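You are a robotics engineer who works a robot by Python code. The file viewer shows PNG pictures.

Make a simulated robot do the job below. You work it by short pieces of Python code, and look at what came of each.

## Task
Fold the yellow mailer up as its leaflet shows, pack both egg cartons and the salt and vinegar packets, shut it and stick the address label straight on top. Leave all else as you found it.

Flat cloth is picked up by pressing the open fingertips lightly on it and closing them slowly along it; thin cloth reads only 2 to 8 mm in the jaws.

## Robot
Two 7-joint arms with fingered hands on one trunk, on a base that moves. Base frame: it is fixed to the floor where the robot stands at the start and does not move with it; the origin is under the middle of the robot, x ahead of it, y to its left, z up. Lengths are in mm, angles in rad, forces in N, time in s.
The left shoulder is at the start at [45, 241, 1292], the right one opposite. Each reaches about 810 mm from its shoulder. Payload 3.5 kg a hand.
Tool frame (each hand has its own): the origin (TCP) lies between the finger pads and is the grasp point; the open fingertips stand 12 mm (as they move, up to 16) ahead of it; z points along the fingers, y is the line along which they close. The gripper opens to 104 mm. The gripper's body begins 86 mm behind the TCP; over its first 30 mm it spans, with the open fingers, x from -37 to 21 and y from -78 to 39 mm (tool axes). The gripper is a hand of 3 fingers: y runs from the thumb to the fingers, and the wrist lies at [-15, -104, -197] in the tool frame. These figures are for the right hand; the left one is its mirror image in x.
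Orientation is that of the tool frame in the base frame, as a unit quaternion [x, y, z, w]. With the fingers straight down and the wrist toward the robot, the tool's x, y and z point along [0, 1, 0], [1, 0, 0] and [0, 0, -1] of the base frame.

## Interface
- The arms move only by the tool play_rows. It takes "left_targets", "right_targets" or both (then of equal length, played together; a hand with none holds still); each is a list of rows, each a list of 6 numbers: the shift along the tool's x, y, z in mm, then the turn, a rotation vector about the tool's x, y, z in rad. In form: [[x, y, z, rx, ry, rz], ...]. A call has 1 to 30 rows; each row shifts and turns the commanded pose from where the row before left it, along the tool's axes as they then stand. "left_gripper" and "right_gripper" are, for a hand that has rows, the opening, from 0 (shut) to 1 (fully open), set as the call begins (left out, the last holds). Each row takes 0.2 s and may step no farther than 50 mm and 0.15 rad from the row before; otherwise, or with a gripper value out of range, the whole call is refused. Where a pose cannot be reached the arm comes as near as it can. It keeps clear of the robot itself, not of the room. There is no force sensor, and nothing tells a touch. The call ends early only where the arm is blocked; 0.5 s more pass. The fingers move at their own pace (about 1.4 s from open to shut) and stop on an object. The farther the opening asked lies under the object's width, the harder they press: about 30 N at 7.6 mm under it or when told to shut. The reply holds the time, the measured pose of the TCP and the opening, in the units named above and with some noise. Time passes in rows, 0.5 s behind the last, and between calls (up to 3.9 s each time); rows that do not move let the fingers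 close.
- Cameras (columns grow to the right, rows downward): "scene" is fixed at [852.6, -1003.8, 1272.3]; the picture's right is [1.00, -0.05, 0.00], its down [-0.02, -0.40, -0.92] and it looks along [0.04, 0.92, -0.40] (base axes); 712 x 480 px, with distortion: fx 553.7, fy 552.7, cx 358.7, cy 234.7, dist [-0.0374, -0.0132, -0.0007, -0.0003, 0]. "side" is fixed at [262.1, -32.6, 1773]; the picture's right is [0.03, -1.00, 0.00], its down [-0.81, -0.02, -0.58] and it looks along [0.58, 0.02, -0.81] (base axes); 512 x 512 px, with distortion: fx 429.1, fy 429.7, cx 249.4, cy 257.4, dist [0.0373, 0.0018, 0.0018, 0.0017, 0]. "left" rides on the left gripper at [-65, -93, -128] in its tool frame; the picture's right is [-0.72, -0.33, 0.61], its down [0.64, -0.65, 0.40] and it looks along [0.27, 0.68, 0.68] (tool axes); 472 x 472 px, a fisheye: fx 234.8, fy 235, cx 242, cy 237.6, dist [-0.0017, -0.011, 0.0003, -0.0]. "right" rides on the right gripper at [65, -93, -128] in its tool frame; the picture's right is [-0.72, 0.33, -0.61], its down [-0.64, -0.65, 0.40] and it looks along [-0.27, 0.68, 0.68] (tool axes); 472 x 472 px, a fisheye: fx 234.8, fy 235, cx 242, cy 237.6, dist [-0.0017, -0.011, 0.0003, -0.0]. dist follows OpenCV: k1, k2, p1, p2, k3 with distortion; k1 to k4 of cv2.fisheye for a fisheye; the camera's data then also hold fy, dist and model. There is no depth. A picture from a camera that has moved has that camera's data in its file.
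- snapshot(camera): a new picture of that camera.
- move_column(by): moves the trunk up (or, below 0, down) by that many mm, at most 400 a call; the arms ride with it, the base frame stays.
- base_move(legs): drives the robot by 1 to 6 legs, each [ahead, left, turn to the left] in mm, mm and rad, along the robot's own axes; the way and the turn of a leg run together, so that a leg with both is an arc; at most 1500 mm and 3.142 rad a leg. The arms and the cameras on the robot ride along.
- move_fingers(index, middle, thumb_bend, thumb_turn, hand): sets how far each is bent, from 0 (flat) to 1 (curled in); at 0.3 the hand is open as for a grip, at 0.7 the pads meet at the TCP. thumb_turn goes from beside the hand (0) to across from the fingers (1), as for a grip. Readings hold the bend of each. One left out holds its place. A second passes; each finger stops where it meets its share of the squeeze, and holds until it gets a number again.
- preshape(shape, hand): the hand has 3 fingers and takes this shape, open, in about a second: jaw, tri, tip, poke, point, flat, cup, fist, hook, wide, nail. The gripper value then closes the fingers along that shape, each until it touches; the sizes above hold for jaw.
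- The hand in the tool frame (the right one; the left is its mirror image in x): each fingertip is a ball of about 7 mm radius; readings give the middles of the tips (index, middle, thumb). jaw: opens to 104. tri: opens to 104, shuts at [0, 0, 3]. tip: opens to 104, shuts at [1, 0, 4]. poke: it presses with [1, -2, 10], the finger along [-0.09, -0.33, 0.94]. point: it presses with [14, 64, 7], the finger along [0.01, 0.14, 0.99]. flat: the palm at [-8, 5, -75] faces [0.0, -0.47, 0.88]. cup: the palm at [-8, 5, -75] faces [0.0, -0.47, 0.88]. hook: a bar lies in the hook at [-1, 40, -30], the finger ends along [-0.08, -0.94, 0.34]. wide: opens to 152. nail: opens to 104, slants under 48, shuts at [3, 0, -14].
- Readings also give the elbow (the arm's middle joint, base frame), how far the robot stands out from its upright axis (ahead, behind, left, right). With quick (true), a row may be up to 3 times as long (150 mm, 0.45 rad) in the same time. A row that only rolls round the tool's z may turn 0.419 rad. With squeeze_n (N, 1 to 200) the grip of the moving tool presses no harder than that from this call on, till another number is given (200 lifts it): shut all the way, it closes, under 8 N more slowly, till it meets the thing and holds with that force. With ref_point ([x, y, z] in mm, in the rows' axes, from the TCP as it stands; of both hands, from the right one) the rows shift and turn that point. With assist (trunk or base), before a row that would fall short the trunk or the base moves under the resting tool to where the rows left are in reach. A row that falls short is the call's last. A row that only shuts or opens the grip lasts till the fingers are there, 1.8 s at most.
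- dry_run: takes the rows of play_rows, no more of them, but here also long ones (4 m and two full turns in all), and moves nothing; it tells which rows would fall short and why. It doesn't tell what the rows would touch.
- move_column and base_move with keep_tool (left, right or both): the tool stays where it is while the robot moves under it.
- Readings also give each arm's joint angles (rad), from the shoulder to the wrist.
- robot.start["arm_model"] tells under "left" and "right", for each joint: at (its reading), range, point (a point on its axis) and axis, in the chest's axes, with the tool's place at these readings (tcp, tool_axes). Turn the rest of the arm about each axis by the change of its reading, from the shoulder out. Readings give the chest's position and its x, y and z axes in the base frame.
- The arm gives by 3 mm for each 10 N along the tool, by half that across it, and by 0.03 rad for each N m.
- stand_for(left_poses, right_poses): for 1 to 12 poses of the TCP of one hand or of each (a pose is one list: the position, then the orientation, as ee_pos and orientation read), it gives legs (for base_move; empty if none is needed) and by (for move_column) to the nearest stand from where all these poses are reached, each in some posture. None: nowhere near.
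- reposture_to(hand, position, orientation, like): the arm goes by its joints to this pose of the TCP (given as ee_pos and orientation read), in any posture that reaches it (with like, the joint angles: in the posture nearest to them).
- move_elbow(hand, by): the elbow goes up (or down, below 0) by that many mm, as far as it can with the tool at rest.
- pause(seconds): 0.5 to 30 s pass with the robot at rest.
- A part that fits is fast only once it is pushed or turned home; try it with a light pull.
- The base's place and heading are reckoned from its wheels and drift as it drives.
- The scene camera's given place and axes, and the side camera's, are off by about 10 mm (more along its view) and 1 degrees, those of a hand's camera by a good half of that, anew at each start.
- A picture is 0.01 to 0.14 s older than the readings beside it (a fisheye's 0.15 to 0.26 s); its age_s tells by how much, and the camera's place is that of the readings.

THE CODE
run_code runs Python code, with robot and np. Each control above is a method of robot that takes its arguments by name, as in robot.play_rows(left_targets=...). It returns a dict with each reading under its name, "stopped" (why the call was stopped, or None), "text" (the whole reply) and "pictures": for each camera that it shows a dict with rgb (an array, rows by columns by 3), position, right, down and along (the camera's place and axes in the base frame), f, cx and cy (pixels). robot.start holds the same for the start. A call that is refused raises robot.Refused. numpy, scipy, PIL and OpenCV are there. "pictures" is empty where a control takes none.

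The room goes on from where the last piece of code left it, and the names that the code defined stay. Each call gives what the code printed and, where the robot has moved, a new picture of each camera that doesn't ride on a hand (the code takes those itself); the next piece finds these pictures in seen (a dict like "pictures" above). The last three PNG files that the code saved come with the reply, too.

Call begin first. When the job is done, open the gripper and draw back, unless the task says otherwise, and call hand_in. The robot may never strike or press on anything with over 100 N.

Request:
begin()

```text
The code runs in /workdir/runs/start0.
time_s: 0.0
left_ee_pos: [517.2, 235.5, 1096.4]
left_orientation: [0.707, 0.707, 0.0, 0.0]
left_width: 103.8
left_shape: jaw
left_bend: [0.3, 0.3, 0.3, 0.97]
left_fingertips: [[-5.8, 57.7, 3.5], [11.2, 58.5, 3.9], [0.4, -59.0, 2.4]]
left_joint angles: [0.74, 0.332, -0.222, 1.977, 0.351, -1.909, 0.346]
left_elbow: [244.8, 334.5, 1085.4]
right_ee_pos: [456.8, -123.0, 1060.4]
right_orientation: [0.707, 0.707, 0.0, 0.0]
right_width: 103.4
right_shape: jaw
right_bend: [0.3, 0.3, 0.3, 0.97]
right_fingertips: [[5.5, 58.1, 3.4], [-12.0, 58.8, 4.1], [-0.1, -59.6, 1.8]]
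right_joint angles: [0.553, 0.024, -0.396, 2.154, -0.044, -1.997, 0.377]
right_elbow: [209.3, -237.6, 1034.4]
trunk travel left (down, up): [-387.0, 367.0]
robot x, y, heading: [-0.6, -1.2, 0.001]
stands out: [592.0, 240.0, 397.0, 301.0]
chest position: [23.7, 0.4, 1293.2]
chest axes: [[0.9977, 0.0, -0.0683], [0.0, 1.0, 0.0], [0.0683, 0.0, 0.9977]]
at 0 s; pictures: scene, side
```

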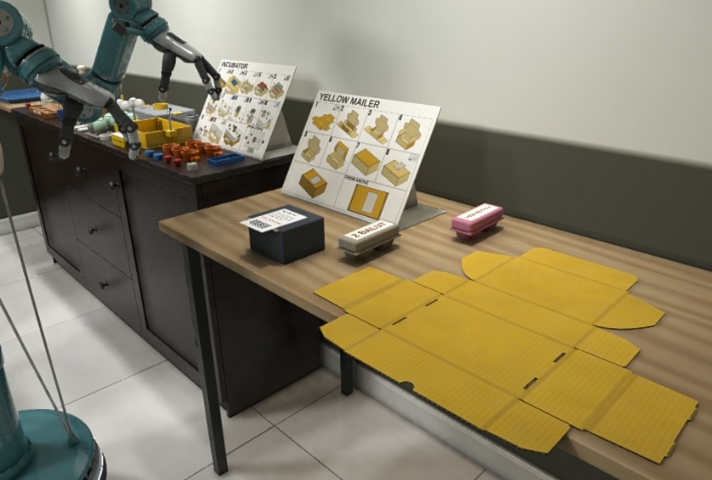

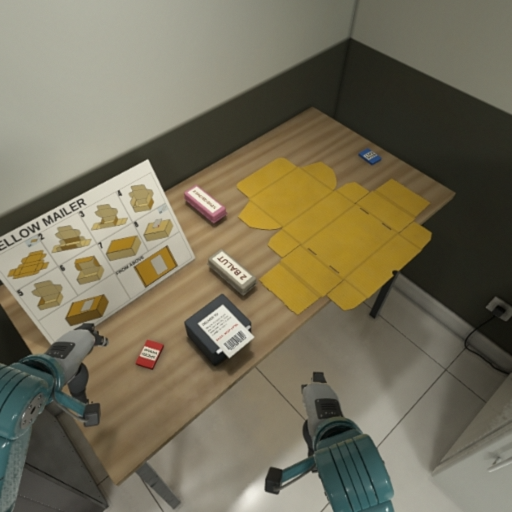

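```python
import json
from PIL import Image
print(robot.start.keys())
for k,v in robot.start.items():
    if k not in ('pictures','text'):
        print(k, v)
for c,p in robot.start['pictures'].items():
    print(c, {k:(v if k!='rgb' else v.shape) for k,v in p.items()})
print([m for m in dir(robot) if not m.startswith('_')])
L=robot.snapshot(camera='left'); R=robot.snapshot(camera='right')
print(L['text'])
for c,p in L['pictures'].items():
    print(c, {k:(v if k!='rgb' else v.shape) for k,v in p.items()})
Image.fromarray(L['pictures']['left']['rgb']).resize((944,944),Image.LANCZOS).save('l.png')
Image.fromarray(R['pictures']['right']['rgb']).resize((944,944),Image.LANCZOS).save('r.png')
Image.fromarray(robot.start['pictures']['scene']['rgb']).crop((260,70,470,250)).resize((1260,1080),Image.LANCZOS).save('leaf.png')
```

```text
dict_keys(['stopped', 'text', 'time_s', 'left_ee_pos', 'left_orientation', 'left_width', 'left_shape', 'left_bend', 'left_fingertips', 'left_joint angles', 'left_elbow', 'right_ee_pos', 'right_orientation', 'right_width', 'right_shape', 'right_bend', 'right_fingertips', 'right_joint angles', 'right_elbow', 'trunk travel left (down, up)', 'robot x, y, heading', 'stands out', 'chest position', 'chest axes', 'pictures', 'arm_model'])
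stopped None
time_s 0.0
left_ee_pos [517.2, 235.5, 1096.4]
left_orientation [0.707, 0.707, 0.0, 0.0]
left_width 103.8
left_shape jaw
left_bend [0.3, 0.3, 0.3, 0.97]
left_fingertips [[-5.8, 57.7, 3.5], [11.2, 58.5, 3.9], [0.4, -59.0, 2.4]]
left_joint angles [0.74, 0.332, -0.222, 1.977, 0.351, -1.909, 0.346]
left_elbow [244.8, 334.5, 1085.4]
right_ee_pos [456.8, -123.0, 1060.4]
right_orientation [0.707, 0.707, 0.0, 0.0]
right_width 103.4
right_shape jaw
right_bend [0.3, 0.3, 0.3, 0.97]
right_fingertips [[5.5, 58.1, 3.4], [-12.0, 58.8, 4.1], [-0.1, -59.6, 1.8]]
right_joint angles [0.553, 0.024, -0.396, 2.154, -0.044, -1.997, 0.377]
right_elbow [209.3, -237.6, 1034.4]
trunk travel left (down, up) [-387.0, 367.0]
robot x, y, heading [-0.6, -1.2, 0.001]
stands out [592.0, 240.0, 397.0, 301.0]
chest position [23.7, 0.4, 1293.2]
chest axes [[0.9977, 0.0, -0.0683], [0.0, 1.0, 0.0], [0.0683, 0.0, 0.9977]]
arm_model {'left': {'at': [0.74054, 0.33249, -0.22078, 1.97728, 0.35064, -1.90869, 0.34523], 'range': [[-1.15192, 2.96706], [-0.40143, 2.56563], [-2.56563, 2.56563], [0.03491, 2.51327], [-2.86234, 2.86234], [-2.00713, 2.00713], [-3.00197, 3.00197]], 'point': [[20.0, 173.5, 0.0], [20.0, 240.5, 0.0], [77.7, 270.0, -63.1], [234.4, 333.0, -193.0], [300.4, 310.8, -130.4], [386.3, 250.4, 27.1], [422.3, 250.4, -14.5]], 'axis': [[0.0, -1.0, 0.0], [0.7381, 0.0, 0.6747], [-0.6377, -0.3264, 0.6977], [0.0532, -0.9223, -0.3828], [-0.4537, 0.3192, -0.832], [-0.2556, -0.941, -0.2216], [-0.655, -0.0001, 0.7556]], 'slides': [False, False, False, False, False, False, False], 'tcp': [504.0, 235.3, -162.6], 'tool_axes': [[-0.0001, 1.0, 0.0], [0.9977, 0.0001, 0.0684], [0.0684, 0.0, -0.9977]]}, 'right': {'at': [0.55362, 0.02374, -0.39654, 2.15461, -0.04363, -1.99683, 0.37682], 'range': [[-1.15192, 2.96706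], [-0.40143, 2.56563], [-2.56563, 2.56563], [0.03491, 2.51327], [-2.86234, 2.86234], [-2.00713, 2.00713], [-3.00197, 3.00197]], 'point': [[20.0, -173.5, 0.0], [20.0, -240.5, 0.0], [67.6, -242.7, -76.9], [201.2, -236.6, -242.8], [259.2, -201.2, -178.4], [329.0, -137.7, -14.3], [365.1, -137.7, -55.8]], 'axis': [[0.0, -1.0, 0.0], [-0.8506, 0.0, -0.5258], [0.5256, -0.0237, -0.8504], [0.317, -0.9221, 0.2217], [0.369, 0.3353, 0.8669], [0.2786, -0.9297, 0.241], [0.6549, 0.0004, -0.7557]], 'slides': [False, False, False, False, False, False, False], 'tcp': [446.7, -122.5, -203.9], 'tool_axes': [[-0.0007, 1.0, 0.0], [0.9977, 0.0007, 0.0682], [0.0682, 0.0, -0.9977]]}}
scene {'position': array([  852.6, -1003.8,  1272.3]), 'right': array([ 0.9988, -0.0485,  0.    ]), 'down': array([-0.0192, -0.3962, -0.918 ]), 'along': array([ 0.0445,  0.9169, -0.3967]), 'f': 553.7, 'cx': 358.7, 'cy': 234.7, 'fy': 552.7, 'dist': array([-0.0374, -0.0132, -0.0007, -0.0003,  0.    ]), 'model': 'radial', 'age_s': 0.107, 'rgb': (480, 712, 3)}
right {'position': array([ 363.5,  -59.2, 1188.2]), 'right': array([ 0.3268, -0.7183,  0.6142]), 'down': array([-0.6519, -0.6418, -0.4039]), 'along': array([ 0.6843, -0.2684, -0.678 ]), 'f': 234.8, 'cx': 242.0, 'cy': 237.6, 'fy': 235.0, 'dist': array([-0.0017, -0.011 ,  0.0003, -0.    ]), 'model': 'fisheye', 'age_s': 0.184, 'rgb': (472, 472, 3)}
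left {'position': array([ 424.2,  171.3, 1224.3]), 'right': array([-0.325 , -0.72  , -0.6133]), 'down': array([-0.6528,  0.64  , -0.4054]), 'along': array([ 0.6843,  0.2685, -0.6779]), 'f': 234.8, 'cx': 242.0, 'cy': 237.6, 'fy': 235.0, 'dist': array([-0.0017, -0.011 ,  0.0003, -0.    ]), 'model': 'fisheye', 'age_s': 0.186, 'rgb': (472, 472, 3)}
side {'position': array([ 262.1,  -32.6, 1773. ]), 'right': array([ 0.0287, -0.9996,  0.    ]), 'down': array([-0.8107, -0.0233, -0.5849]), 'along': array([ 0.5847,  0.0168, -0.8111]), 'f': 429.1, 'cx': 249.4, 'cy': 257.4, 'fy': 429.7, 'dist': array([0.0373, 0.0018, 0.0018, 0.0017, 0.    ]), 'model': 'radial', 'age_s': 0.11, 'rgb': (512, 512, 3)}
['Refused', 'start']
taken
left {'position': array([ 424.2,  171.3, 1224.3]), 'right': array([-0.325 , -0.72  , -0.6133]), 'down': array([-0.6528,  0.64  , -0.4054]), 'along': array([ 0.6843,  0.2685, -0.6779]), 'f': 234.8, 'cx': 242.0, 'cy': 237.6, 'fy': 235.0, 'dist': array([-0.0017, -0.011 ,  0.0003, -0.    ]), 'model': 'fisheye', 'age_s': 0.186, 'rgb': (472, 472, 3)}
at 0 s; pictures: l.png, r.png, leaf.png
```

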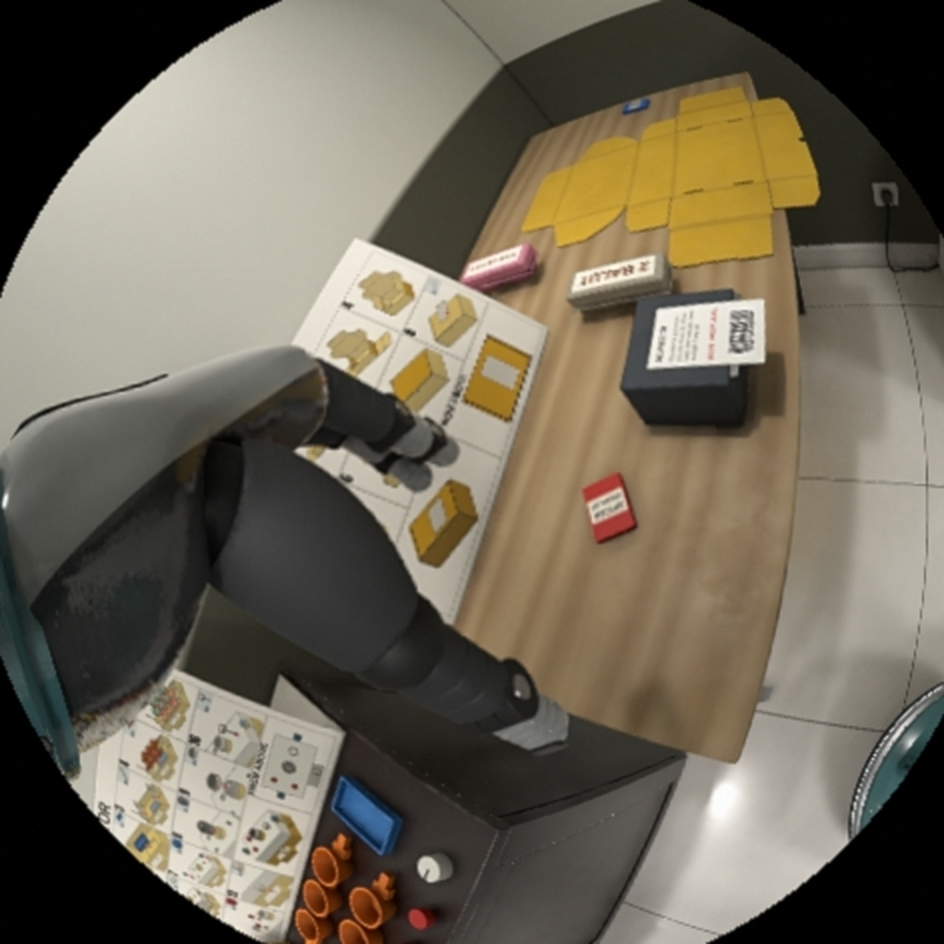

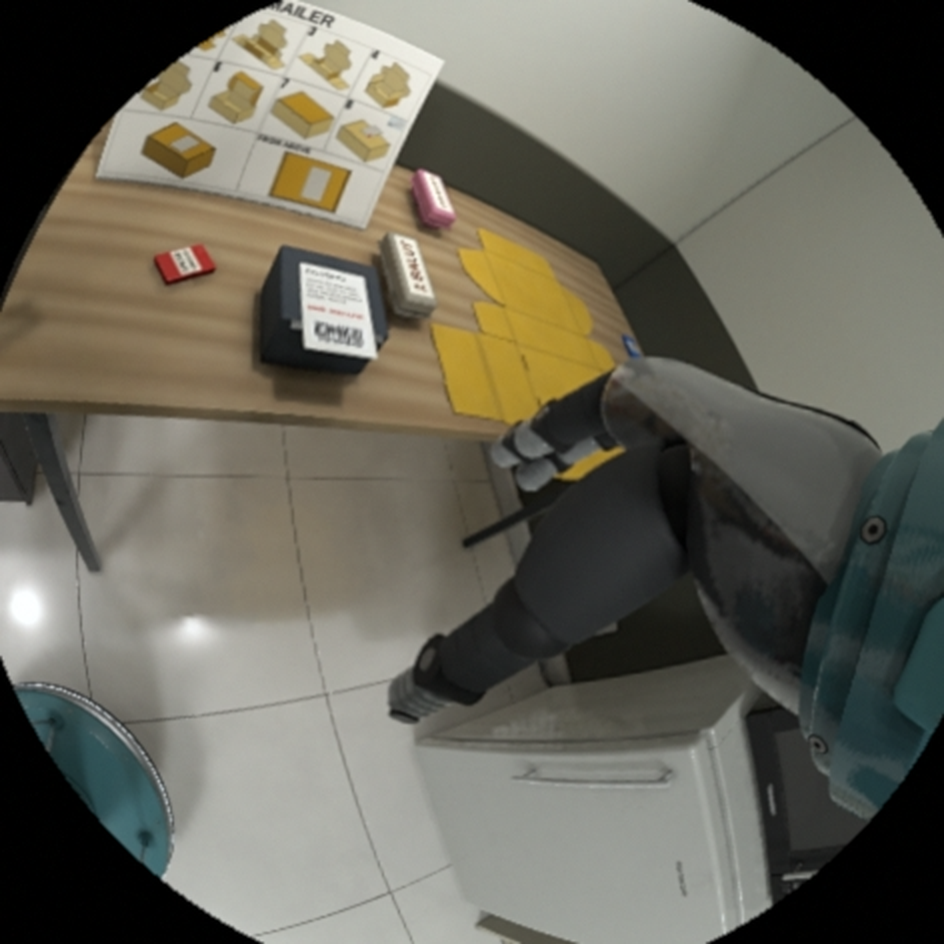

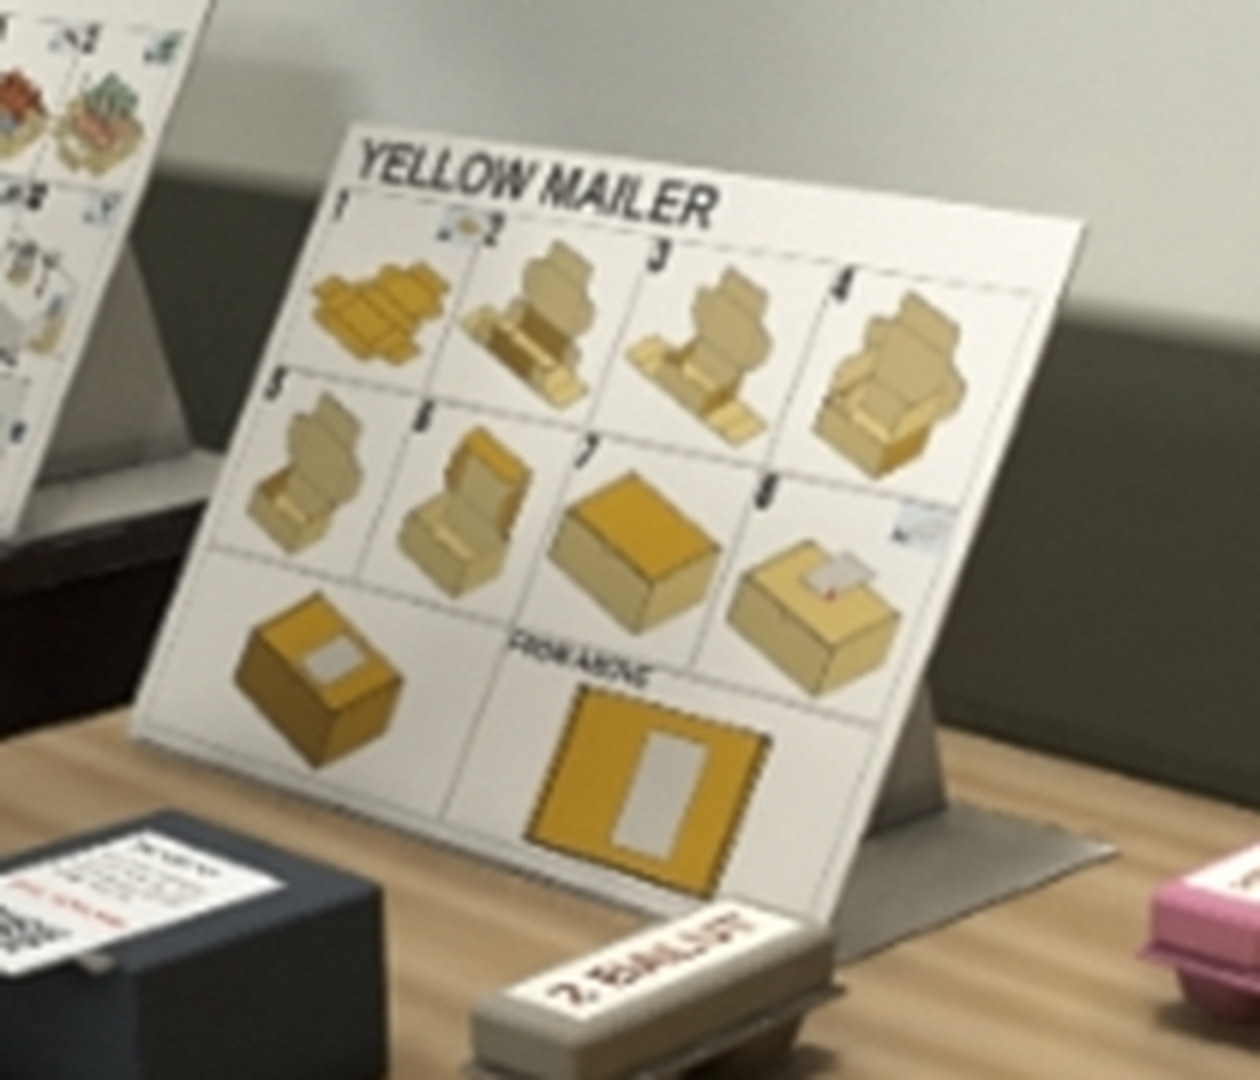

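```python
helper = r'''
import numpy as np, cv2
from PIL import Image, ImageDraw
from scipy.spatial.transform import Rotation as Rot
np.set_printoptions(precision=3, suppress=True, linewidth=160)
def camR(p):
    return np.array([p['right'],p['down'],p['along']],float)
def camK(p):
    return np.array([[p['f'],0,p['cx']],[0,p.get('fy',p['f']),p['cy']],[0,0,1.]])
def proj(p,X):
    X=np.atleast_2d(np.array(X,float))
    Xc=(X-p['position'])@camR(p).T
    d=np.array(p['dist'],float)
    if p['model']=='fisheye':
        r=np.hypot(Xc[:,0],Xc[:,1]); th=np.arctan2(r,Xc[:,2])
        thd=th*(1+d[0]*th**2+d[1]*th**4+d[2]*th**6+d[3]*th**8)
        s=thd/np.maximum(r,1e-9)
        x=Xc[:,0]*s; y=Xc[:,1]*s
    else:
        a=Xc[:,0]/Xc[:,2]; b=Xc[:,1]/Xc[:,2]; r2=a*a+b*b
        k=1+d[0]*r2+d[1]*r2**2+d[4]*r2**3
        x=a*k+2*d[2]*a*b+d[3]*(r2+2*a*a); y=b*k+d[2]*(r2+2*b*b)+2*d[3]*a*b
    return np.stack([p['f']*x+p['cx'],p['fy']*y+p['cy']],1)
def ray(p,uv):
    uv=np.atleast_2d(np.array(uv,float))
    d=np.array(p['dist'],float)
    if p['model']=='fisheye':
        x=(uv[:,0]-p['cx'])/p['f']; y=(uv[:,1]-p['cy'])/p['fy']
        thd=np.hypot(x,y); th=thd.copy()
        for _ in range(20):
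            th=thd/(1+d[0]*th**2+d[1]*th**4+d[2]*th**6+d[3]*th**8)
        s=np.sin(th)/np.maximum(thd,1e-9)
        v=np.stack([x*s,y*s,np.cos(th)],1)
    else:
        u=cv2.undistortPoints(uv.reshape(-1,1,2),camK(p),d).reshape(-1,2)
        v=np.concatenate([u,np.ones((len(u),1))],1); v/=np.linalg.norm(v,axis=1)[:,None]
    return v@camR(p)
def onz(p,uv,z):
    v=ray(p,uv); t=(z-p['position'][2])/v[:,2]
    return p['position']+v*t[:,None]
def tri(obs):
    A=np.zeros((3,3)); b=np.zeros(3)
    rs=[]
    for p,uv in obs:
        v=ray(p,uv)[0]; M=np.eye(3)-np.outer(v,v); A+=M; b+=M@p['position']; rs.append((M,p['position']))
    X=np.linalg.solve(A,b)
    return X,[round(float(np.linalg.norm(M@(X-o))),1) for M,o in rs]
def crop(p,box,s,name,grid=None):
    im=Image.fromarray(p['rgb'] if isinstance(p,dict) else p).crop(box)
    im=im.resize((int(im.width*s),int(im.height*s)),Image.BICUBIC)
    if grid:
        d=ImageDraw.Draw(im)
        for x in range((box[0]//grid+1)*grid,box[2],grid):
            X=(x+0.5-box[0])*s; d.line([X,0,X,8],fill=(255,0,0)); d.text((X+2,8),str(x),fill=(255,0,0))
        for y in range((box[1]//grid+1)*grid,box[3],grid):
            Y=(y+0.5-box[1])*s; d.line([0,Y,8,Y],fill=(255,0,0)); d.text((10,Y-5),str(y),fill=(255,0,0))
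        for x in range((box[0]//grid+1)*grid,box[2],grid):
            for y in range((box[1]//grid+1)*grid,box[3],grid):
                X=(x+0.5-box[0])*s;Y=(y+0.5-box[1])*s
                d.ellipse([X-1,Y-1,X+1,Y+1],fill=(255,0,0))
    if name: im.save(name)
    return im
'''
open('helper.py','w').write(helper); exec(helper)
S0=robot.start['pictures']
crop(S0['scene'],(300,230,712,480),3.2,'a.png',20)
crop(S0['side'],(200,90,470,330),4.5,'b.png',20)
```

```text
at 0 s; pictures: a.png, b.png
```

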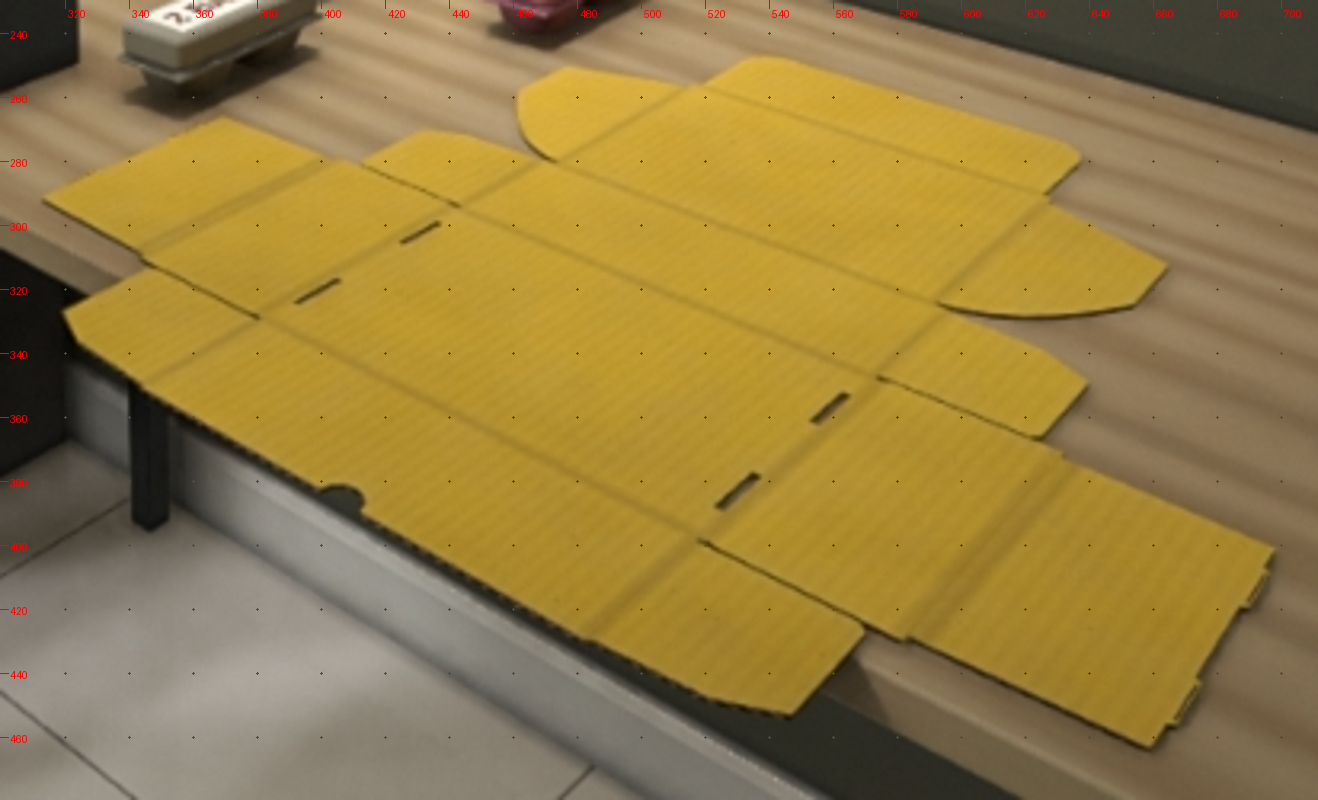

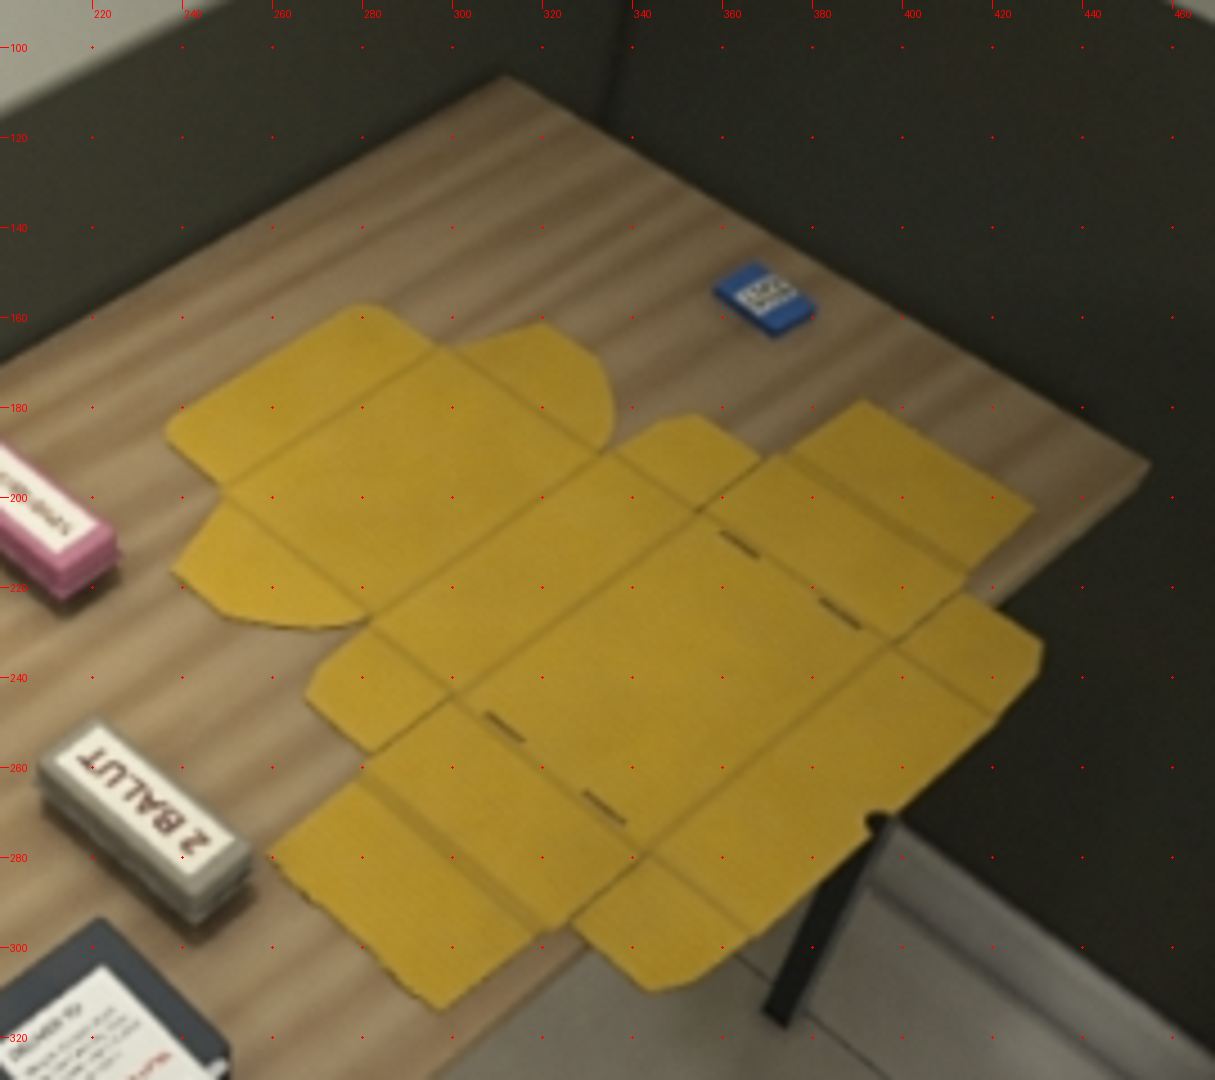

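```python
def sc(X,Y): return (300+X/3.2-0.5,230+Y/3.2-0.5)
def sd(X,Y): return (200+X/4.5-0.5,90+Y/4.5-0.5)
pts={
'baseFL':(sc(260,318),sd(648,856)),
'baseFR':(sc(700,540),sd(893,643)),
'baseBL':(sc(460,206),sd(450,697)),
'baseBR':(sc(878,377),sd(698,511)),
'lidBL':(sc(556,162),sd(372,620)),
'lidBR':(sc(940,304),sd(603,452)),
'lidFL':(sc(697,86),sd(222,490)),
'lidFR':(sc(1046,197),sd(445,346)),
'innerLF':(sc(43,200),sd(441,1011)),
'innerLB':(sc(224,117),sd(265,851)),
'innerRF':(sc(1152,747),sd(1037,511)),
'innerRB':(sc(1274,549),sd(864,399)),
'frontL':(sc(143,388),sd(755,937)),
'frontR':(sc(590,638),sd(997,718)),
'wingR':(sc(1168,265),sd(543,322)),
'wingL':(sc(567,67),sd(171,570)),
}
P={}
for k,(a,b) in pts.items():
    X,e=tri([(S0['scene'],a),(S0['side'],b)]); P[k]=X; print(k,X,e)
for a,b in [('baseFL','baseFR'),('baseBL','baseBR'),('baseFL','baseBL'),('baseFR','baseBR'),('baseBL','lidBL'),('lidBL','lidFL'),('frontL','baseFL'),('innerLF','innerRF')]:
    d=P[b]-P[a]; print(a,b,np.linalg.norm(d),np.degrees(np.arctan2(d[1],d[0])))
z=np.mean([p[2] for p in P.values()])
for uv in [(117,485),(455,192),(312,106)]:
    print(onz(S0['side'],uv,z-3))
print(onz(S0['scene'],(160,222),z-3))
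```

```text
baseFL [ 915.754 -269.28   786.893] [8.8, 8.8]
baseFR [1082.054 -445.094  790.049] [6.5, 6.5]
baseBL [1037.418 -155.553  782.152] [8.2, 8.2]
baseBR [1201.77  -333.851  786.105] [7.8, 7.8]
lidBL [1102.774 -106.358  781.092] [8.9, 8.9]
lidBR [1258.525 -273.537  785.298] [8.2, 8.2]
lidFL [1220.453   -2.757  778.179] [7.9, 7.9]
lidFR [1368.677 -165.953  782.804] [8.4, 8.4]
innerLF [ 806.283 -139.784  784.375] [8.0, 8.0]
innerLB [914.516 -37.158 781.782] [7.7, 7.7]
innerRF [1206.361 -564.754  788.705] [8.7, 8.7]
innerRB [1314.421 -465.811  787.718] [8.3, 8.3]
frontL [ 858.041 -325.528  788.433] [7.2, 7.2]
frontR [1022.332 -498.845  790.925] [7.1, 7.1]
wingR [1397.621 -241.083  782.594] [8.7, 8.7]
wingL [1144.194   30.194  778.286] [7.7, 7.7]
baseFL baseFR 242.02527809193913 -46.59294585650044
baseBL baseBR 242.5223460645699 -47.3307693001151
baseFL baseBL 166.60916060726942 43.068631071845736
baseFR baseBR 163.47021869245094 42.8990276461756
baseBL lidBL 81.80828673668395 36.96985184892477
lidBL lidFL 156.81210963892212 41.35979288335643
frontL baseFL 80.60362988586263 44.26392940929268
innerLF innerRF 583.678348061797 -46.728105179070106
[[398.253 242.063 781.712]]
[[1250.694 -654.313  781.712]]
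[[1691.21  -228.843  781.712]]
[[440.893 228.589 781.712]]
at 0 s; pictures: none, as the robot has not moved
```

```python
helper2 = r'''
from scipy.spatial.transform import Slerp
ST={}
CMD={}
def upd(r):
    for k,v in r.items():
        if k not in ('pictures','text'): ST[k]=v
    return r
def meas(h):
    return np.array(ST[h+'_ee_pos'],float), Rot.from_quat(ST[h+'_orientation'])
def sync(h=None):
    for k in ([h] if h else ['left','right']): CMD[k]=meas(k)
def mkrows(p0,R0,wps,ns):
    rows=[]; p=p0; R=R0
    for (p1,R1),n in zip(wps,ns):
        pa,Ra=p,R; rv=(Ra.inv()*R1).as_rotvec()
        for i in range(1,n+1):
            pn=pa+(np.array(p1)-pa)*i/n; Rn=Ra*Rot.from_rotvec(rv*i/n)
            rows.append(list(map(float,np.concatenate([R.inv().apply(pn-p),(R.inv()*Rn).as_rotvec()]))))
            p,R=pn,Rn
    return rows
def nsteps(p0,R0,wps,step,rstep):
    ns=[];p,R=p0,R0
    for p1,R1 in wps:
        ns.append(int(max(1,np.ceil(np.linalg.norm(np.array(p1)-p)/step-1e-6),np.ceil((R.inv()*R1).magnitude()/rstep-1e-6))))
        p,R=np.array(p1,float),R1
    return ns
def applyrows(p,R,rows):
    for r in rows:
        p=p+R.apply(r[:3]); R=R*Rot.from_rotvec(r[3:])
    return p,R
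def plan(left=None,right=None,step=40,rstep=0.13):
    W={}
    for h,w in (('left',left),('right',right)):
        if w is None: continue
        if isinstance(w,tuple): w=[w]
        W[h]=[(np.array(p,float),R) for p,R in w]
    ns=None
    for h in W:
        n=nsteps(*CMD[h],W[h],step,rstep)
        ns=n if ns is None else [max(a,b) for a,b in zip(ns,n)]
    return {h:mkrows(*CMD[h],W[h],ns) for h in W}
def dry(left=None,right=None):
    rows=plan(left,right,400,0.6)
    r=robot.dry_run(**{h+'_targets':v[:30] for h,v in rows.items()})
    return r['text']
def go(left=None,right=None,step=40,rstep=0.13,lg=None,rg=None,quiet=False,**kw):
    rows=plan(left,right,step,rstep)
    n=len(next(iter(rows.values())))
    for i in range(0,n,30):
        a={h+'_targets':v[i:i+30] for h,v in rows.items()}
        if i==0:
            if lg is not None: a['left_gripper']=lg
            if rg is not None: a['right_gripper']=rg
        r=upd(robot.play_rows(**a,**kw))
        if r['stopped']:
            print('STOPPED:',r['stopped']); print(r['text'][:700])
            for h in rows: sync(h)
            return False
        for h in rows: CMD[h]=applyrows(*CMD[h],rows[h][i:i+30])
    if not quiet:
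        for h in rows:
            p,R=meas(h); print(h,'err',p-CMD[h][0],'rot',np.round((CMD[h][1].inv()*R).magnitude(),3),'w',ST[h+'_width'])
    return True
def snap(c):
    return robot.snapshot(camera=c)['pictures'][c]
def Raxes(z,y):
    z=np.array(z,float); z/=np.linalg.norm(z); y=np.array(y,float); y=y-z*(y@z); y/=np.linalg.norm(y)
    return Rot.from_matrix(np.array([np.cross(y,z),y,z]).T)
def pinview(p,along,up,f,size,name=None):
    a=np.array(along,float); a/=np.linalg.norm(a); r=np.cross(a,up); r/=np.linalg.norm(r); d=np.cross(a,r)
    W,H=size
    u,v=np.meshgrid(np.arange(W)-W/2,np.arange(H)-H/2)
    X=p['position']+100*(a+u.reshape(-1,1)/f*r+v.reshape(-1,1)/f*d)
    uv=proj(p,X).astype(np.float32).reshape(H,W,2)
    im=cv2.remap(p['rgb'],uv[...,0],uv[...,1],cv2.INTER_CUBIC)
    if name: Image.fromarray(im).save(name)
    return im
def planeview(p,o,ex,ey,xr,yr,s,name=None):
    xs=np.arange(xr[0],xr[1],1/s); ys=np.arange(yr[0],yr[1],1/s)
    u,v=np.meshgrid(xs,ys)
    X=np.array(o)+u.reshape(-1,1)*np.array(ex)+v.reshape(-1,1)*np.array(ey)
    uv=proj(p,X).astype(np.float32).reshape(len(ys),len(xs),2)
    im=cv2.remap(p['rgb'],uv[...,0],uv[...,1],cv2.INTER_CUBIC)
    if name: Image.fromarray(im).save(name)
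    return im
'''
open('helper2.py','w').write(helper2); exec(helper2)
upd(robot.start); sync()
TR,e=tri([(S0['scene'],(441,106)),(S0['side'],(148,159))]); print(TR,e)
BR,e=tri([(S0['scene'],(398,228)),(S0['side'],(196,258))]); print(BR,e)
BL,e=tri([(S0['scene'],(281,193)),(S0['side'],(50,343))]); print(BL,e)
for n,a,b in [('balut',(369,231),(232,268)),('pink',(477,212),(205,200)),('label',(273,219),(226,331))]:
    print(n,tri([(S0['scene'],a),(S0['side'],b)]))
print(onz(S0['side'],[(150,354),(370,156)],790))
```

```text
[1096.168  248.132 1040.227] [5.5, 5.5]
[986.666 143.266 781.724] [13.5, 13.5]
[707.948 481.804 763.643] [2.6, 2.6]
balut (array([917.899,  34.343, 825.881]), [7.8, 7.8])
pink (array([1164.826,  128.371,  825.995]), [8.2, 8.2])
label (array([721.443,  38.485, 853.835]), [10.2, 10.2])
[[ 676.056  220.377  790.   ]
 [1405.047 -407.642  790.   ]]
at 0 s; pictures: none, as the robot has not moved
```

```python
ang=np.radians(43.0)
eX=np.array([np.cos(ang),np.sin(ang),0]); eY=np.array([-np.sin(ang),np.cos(ang),0]); eZ=np.array([0,0,1.])
O=np.array([1059,-301,0.])
pr=R['pictures']['right']
ims=[]
for p in (pr,S0['side'],S0['scene']):
    im=planeview(p,O,-eY,-eX,(-1500,900),(-600,1900),0.25)
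    im=Image.fromarray(im); d=ImageDraw.Draw(im)
    for y in range(-1500,900,250):
        d.line([(y+1500)/4,0,(y+1500)/4,625],fill=(255,0,0)); d.text(((y+1500)/4+2,2),str(-y),fill=(255,255,0))
    for x in range(-500,1900,250):
        d.line([0,(x+600)/4,600,(x+600)/4],fill=(255,0,0)); d.text((2,(x+600)/4+2),str(-x),fill=(255,255,0))
    ims.append(np.array(im))
Image.fromarray(np.concatenate(ims,1)).save('a.png')
print('robot in T', (-O)@eX, (-O)@eY)
for q in [(398,242),(441,229),(1250,-654),(1691,-229),(676,220),(1405,-407),(918,34),(1165,128),(721,38),(708,482),(987,143),(852,-1004),(262,-33)]:
    q=np.array([*q,0])-O; print(round(q@eX),round(q@eY))
```

```text
robot in T -569.2220636358894 942.3737274935561
-113 848
-91 809
-101 -388
511 -378
75 642
181 -313
125 341
370 241
-16 478
277 812
250 374
-631 -373
-400 740
at 0 s; pictures: a.png
```

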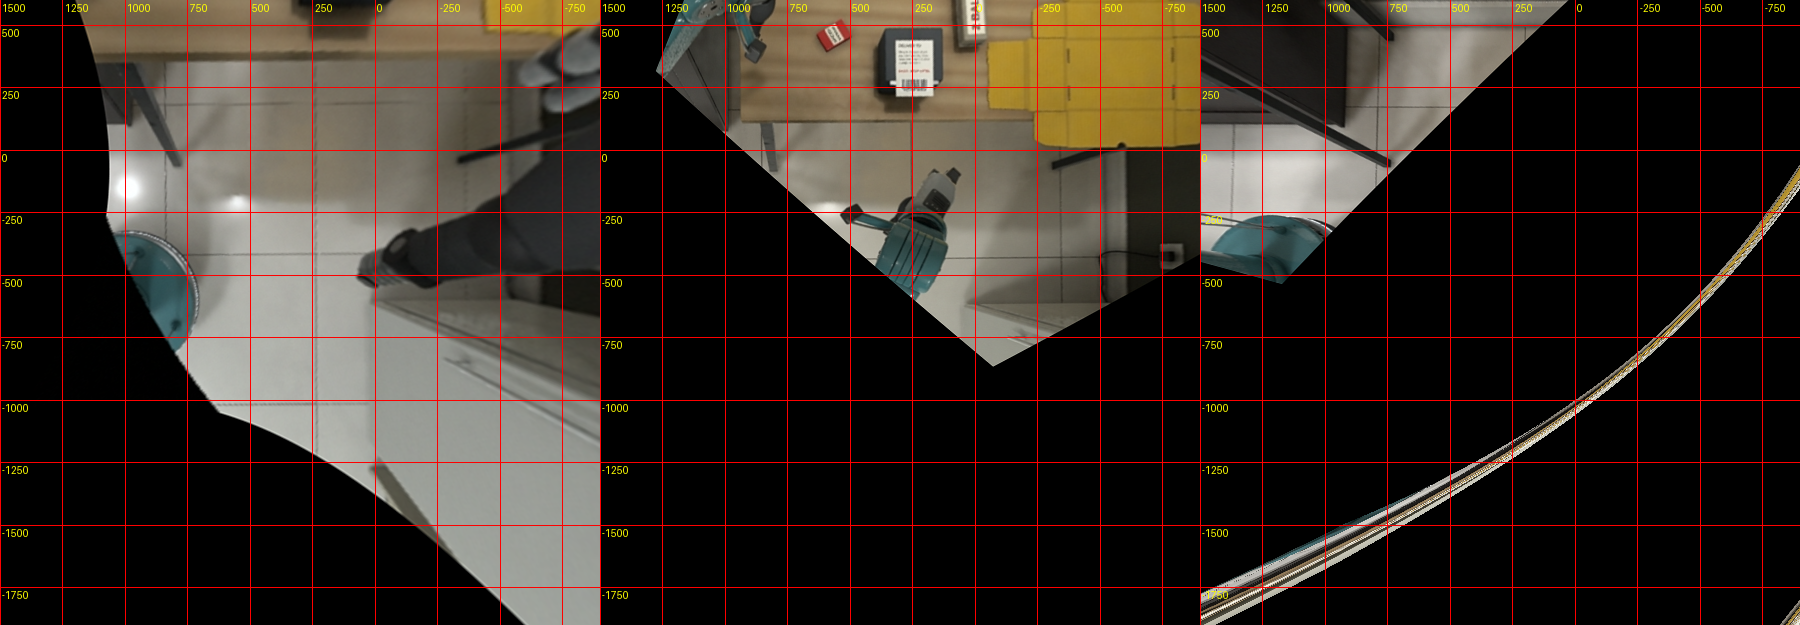

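```python
r=upd(robot.base_move(legs=[[269,-217,0],[0,0,0.7505]])); print(r['text']); sync()
```

```text
time_s: 4.1
left_ee_pos: [478.3, 309.8, 1097.9]
left_orientation: [0.396, 0.918, -0.001, 0.001]
left_width: 103.8
left_shape: jaw
left_bend: [0.3, 0.3, 0.3, 0.97]
left_fingertips: [[-5.8, 57.7, 3.5], [11.2, 58.5, 3.9], [0.4, -59.0, 2.4]]
left_joint angles: [0.74, 0.332, -0.22, 1.977, 0.351, -1.908, 0.346]
left_elbow: [211.7, 195.0, 1084.3]
right_ee_pos: [680.3, 8.6, 1058.2]
right_orientation: [0.395, 0.919, 0.0, 0.001]
right_width: 103.4
right_shape: jaw
right_bend: [0.3, 0.3, 0.3, 0.97]
right_fingertips: [[5.5, 58.1, 3.4], [-12.0, 58.8, 4.1], [-0.1, -59.6, 1.8]]
right_joint angles: [0.555, 0.024, -0.398, 2.154, -0.044, -1.998, 0.377]
right_elbow: [582.7, -244.9, 1038.2]
trunk travel left (down, up): [-387.0, 367.0]
robot x, y, heading: [264.9, -214.8, 0.766]
stands out: [592.0, 240.0, 398.0, 300.0]
chest position: [283.1, -200.8, 1292.2]
chest axes: [[0.7236, 0.6869, -0.0682], [-0.6885, 0.7252, -0.0003], [0.0493, 0.0472, 0.9977]]
at 4 s; pictures: scene, side
```

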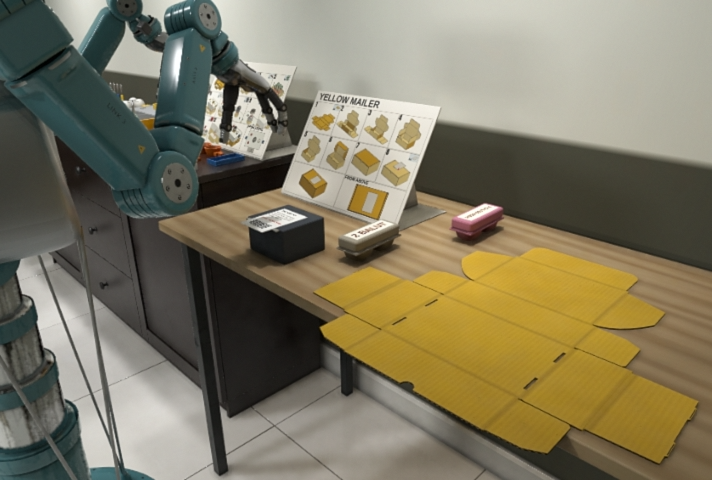

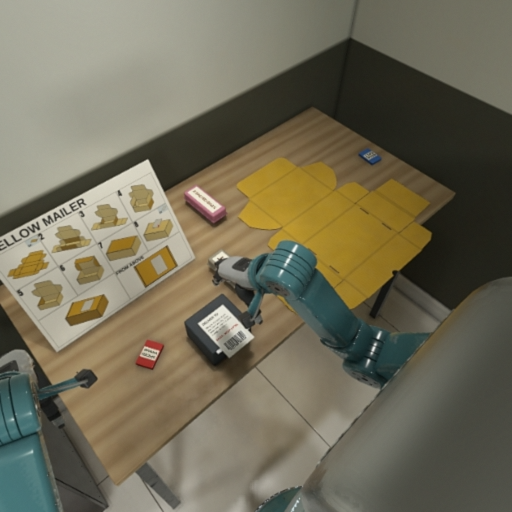

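```python
helper3 = r'''
ANG=np.radians(43.0); O=np.array([1059,-301,0.]); RT=Rot.from_rotvec([0,0,ANG])
def toT(p): return RT.inv().apply(np.array(p,float)-O)
def toB(p): return RT.apply(np.array(p,float))+O
def meas(h):
    return toT(ST[h+'_ee_pos']), RT.inv()*Rot.from_quat(ST[h+'_orientation'])
def picT(p):
    q=dict(p); q['position']=toT(p['position'])
    for k in ('right','down','along'): q[k]=RT.inv().apply(np.array(p[k],float))
    return q
def snap(c):
    q=picT(robot.snapshot(camera=c)['pictures'][c])
    q['cam']=c
    if c in ('left','right'): q['tool']=meas(c)
    return q
def poseB(p,R): return list(map(float,toB(p)))+list(map(float,(RT*R).as_quat()))
RD=Raxes([0,0,-1],[1,0,0])
def ori(yaw=0,pitch=0,roll=0):
    """fingers down; roll about the hand's forward axis, pitch>0: fingers forward; yaw about z (deg)"""
    return Rot.from_euler('z',yaw,degrees=True)*Rot.from_euler('y',-pitch,degrees=True)*Rot.from_euler('x',roll,degrees=True)*RD
CAM={'left':np.array([-65,-93,-128.]),'right':np.array([65,-93,-128.])}
def camat(h,c,R): return (np.array(c,float)-R.apply(CAM[h]),R)
def robotT():
    x,y,hd=ST['robot x, y, heading']; p=toT([x,y,0]); return p[0],p[1],hd-ANG
def status():
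    x,y,h=robotT(); print('t',ST['time_s'],'robot',round(x),round(y),round(np.degrees(h),1),'chest',toT(ST['chest position']).round())
    for h in ('left','right'):
        p,R=meas(h); print(h,p.round(1),'z',R.apply([0,0,1]).round(2),'y',R.apply([0,1,0]).round(2),'w',ST[h+'_width'],'elb',toT(ST[h+'_elbow']).round(),'q',ST[h+'_joint angles'])
def drive(X,Y,hd=None,**kw):
    x,y,h=robotT(); legs=[]
    d=Rot.from_rotvec([0,0,-h]).apply([X-x,Y-y,0])
    if np.hypot(d[0],d[1])>2: legs.append([float(d[0]),float(d[1]),0])
    if hd is not None and abs(np.radians(hd)-h)>0.01: legs.append([0,0,float(np.radians(hd)-h)])
    r=upd(robot.base_move(legs=legs,**kw)); sync()
    if r['stopped']: print('STOPPED',r['stopped'])
def column(by,**kw):
    r=upd(robot.move_column(by=float(by),**kw)); sync()
    if r['stopped']: print('STOPPED',r['stopped'])
def tips(h):
    p,R=meas(h); return p+R.apply(np.array(ST[h+'_fingertips'],float))
'''
open('helper3.py','w').write(helper3); exec(helper3)
sync(); status()
w=camat('right',(120,500,1110),ori(-10,5))
print(w[0]); print(dry(right=w))
```

```text
t 4.1 robot -522 605 0.9 chest [-499.  602. 1292.]
left [  -8.1  842.7 1097.9] z [-0. -0. -1.] y [ 1.    0.01 -0.  ] w 103.8 elb [-281.  941. 1084.] q [0.74, 0.332, -0.22, 1.977, 0.351, -1.908, 0.346]
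right [ -65.8  484.7 1058.2] z [ 0. -0. -1.] y [1.   0.01 0.  ] w 103.4 elb [-310.  366. 1038.] q [0.555, 0.024, -0.398, 2.154, -0.044, -1.998, 0.377]
[210.938 417.962 990.593]
every row is in reach
right fingertips at the last pose, as now bent (base frame): [[974.0, 185.0, 993.0], [984.0, 172.0, 992.0], [879.0, 117.0, 984.0]]
at 4 s; pictures: scene, side
```

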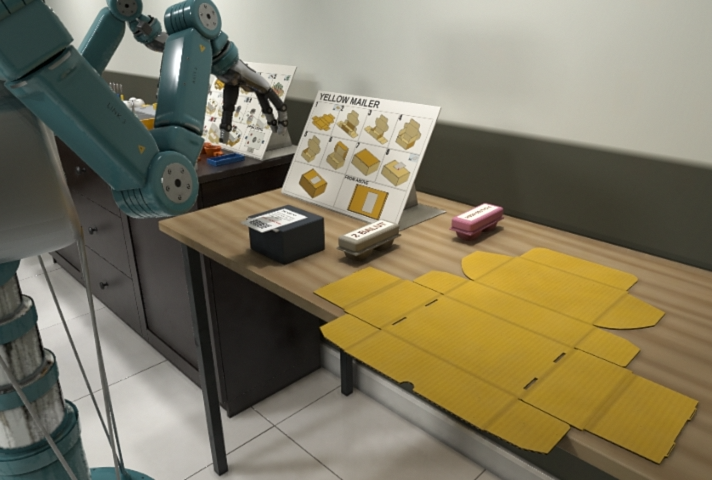

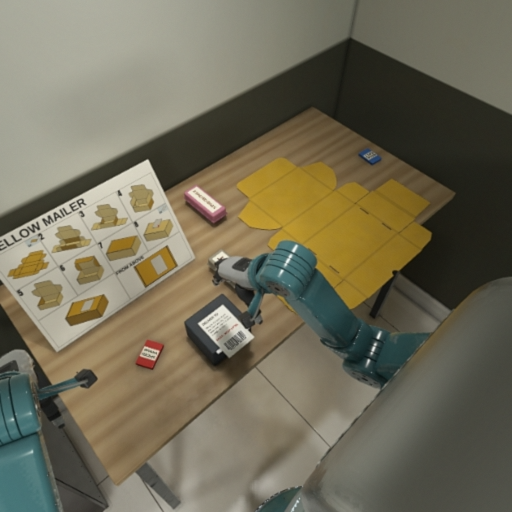

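```python
go(right=w,rg=0.1)
robot.pause(seconds=0.5)
p1=snap('right')
Image.fromarray(p1['rgb']).resize((944,944),Image.BICUBIC).save('r.png')
lo=np.array([255,600,785.]); lup=np.array([0.5,0,0.866])
planeview(p1,lo,[0,-1,0],-lup,(-250,250),(-330,20),3,'a.png');
```

```text
right err [ 2.099 -0.505  2.007] rot 0.003 w 11.4
at 7 s; pictures: scene, side, r.png, a.png
```

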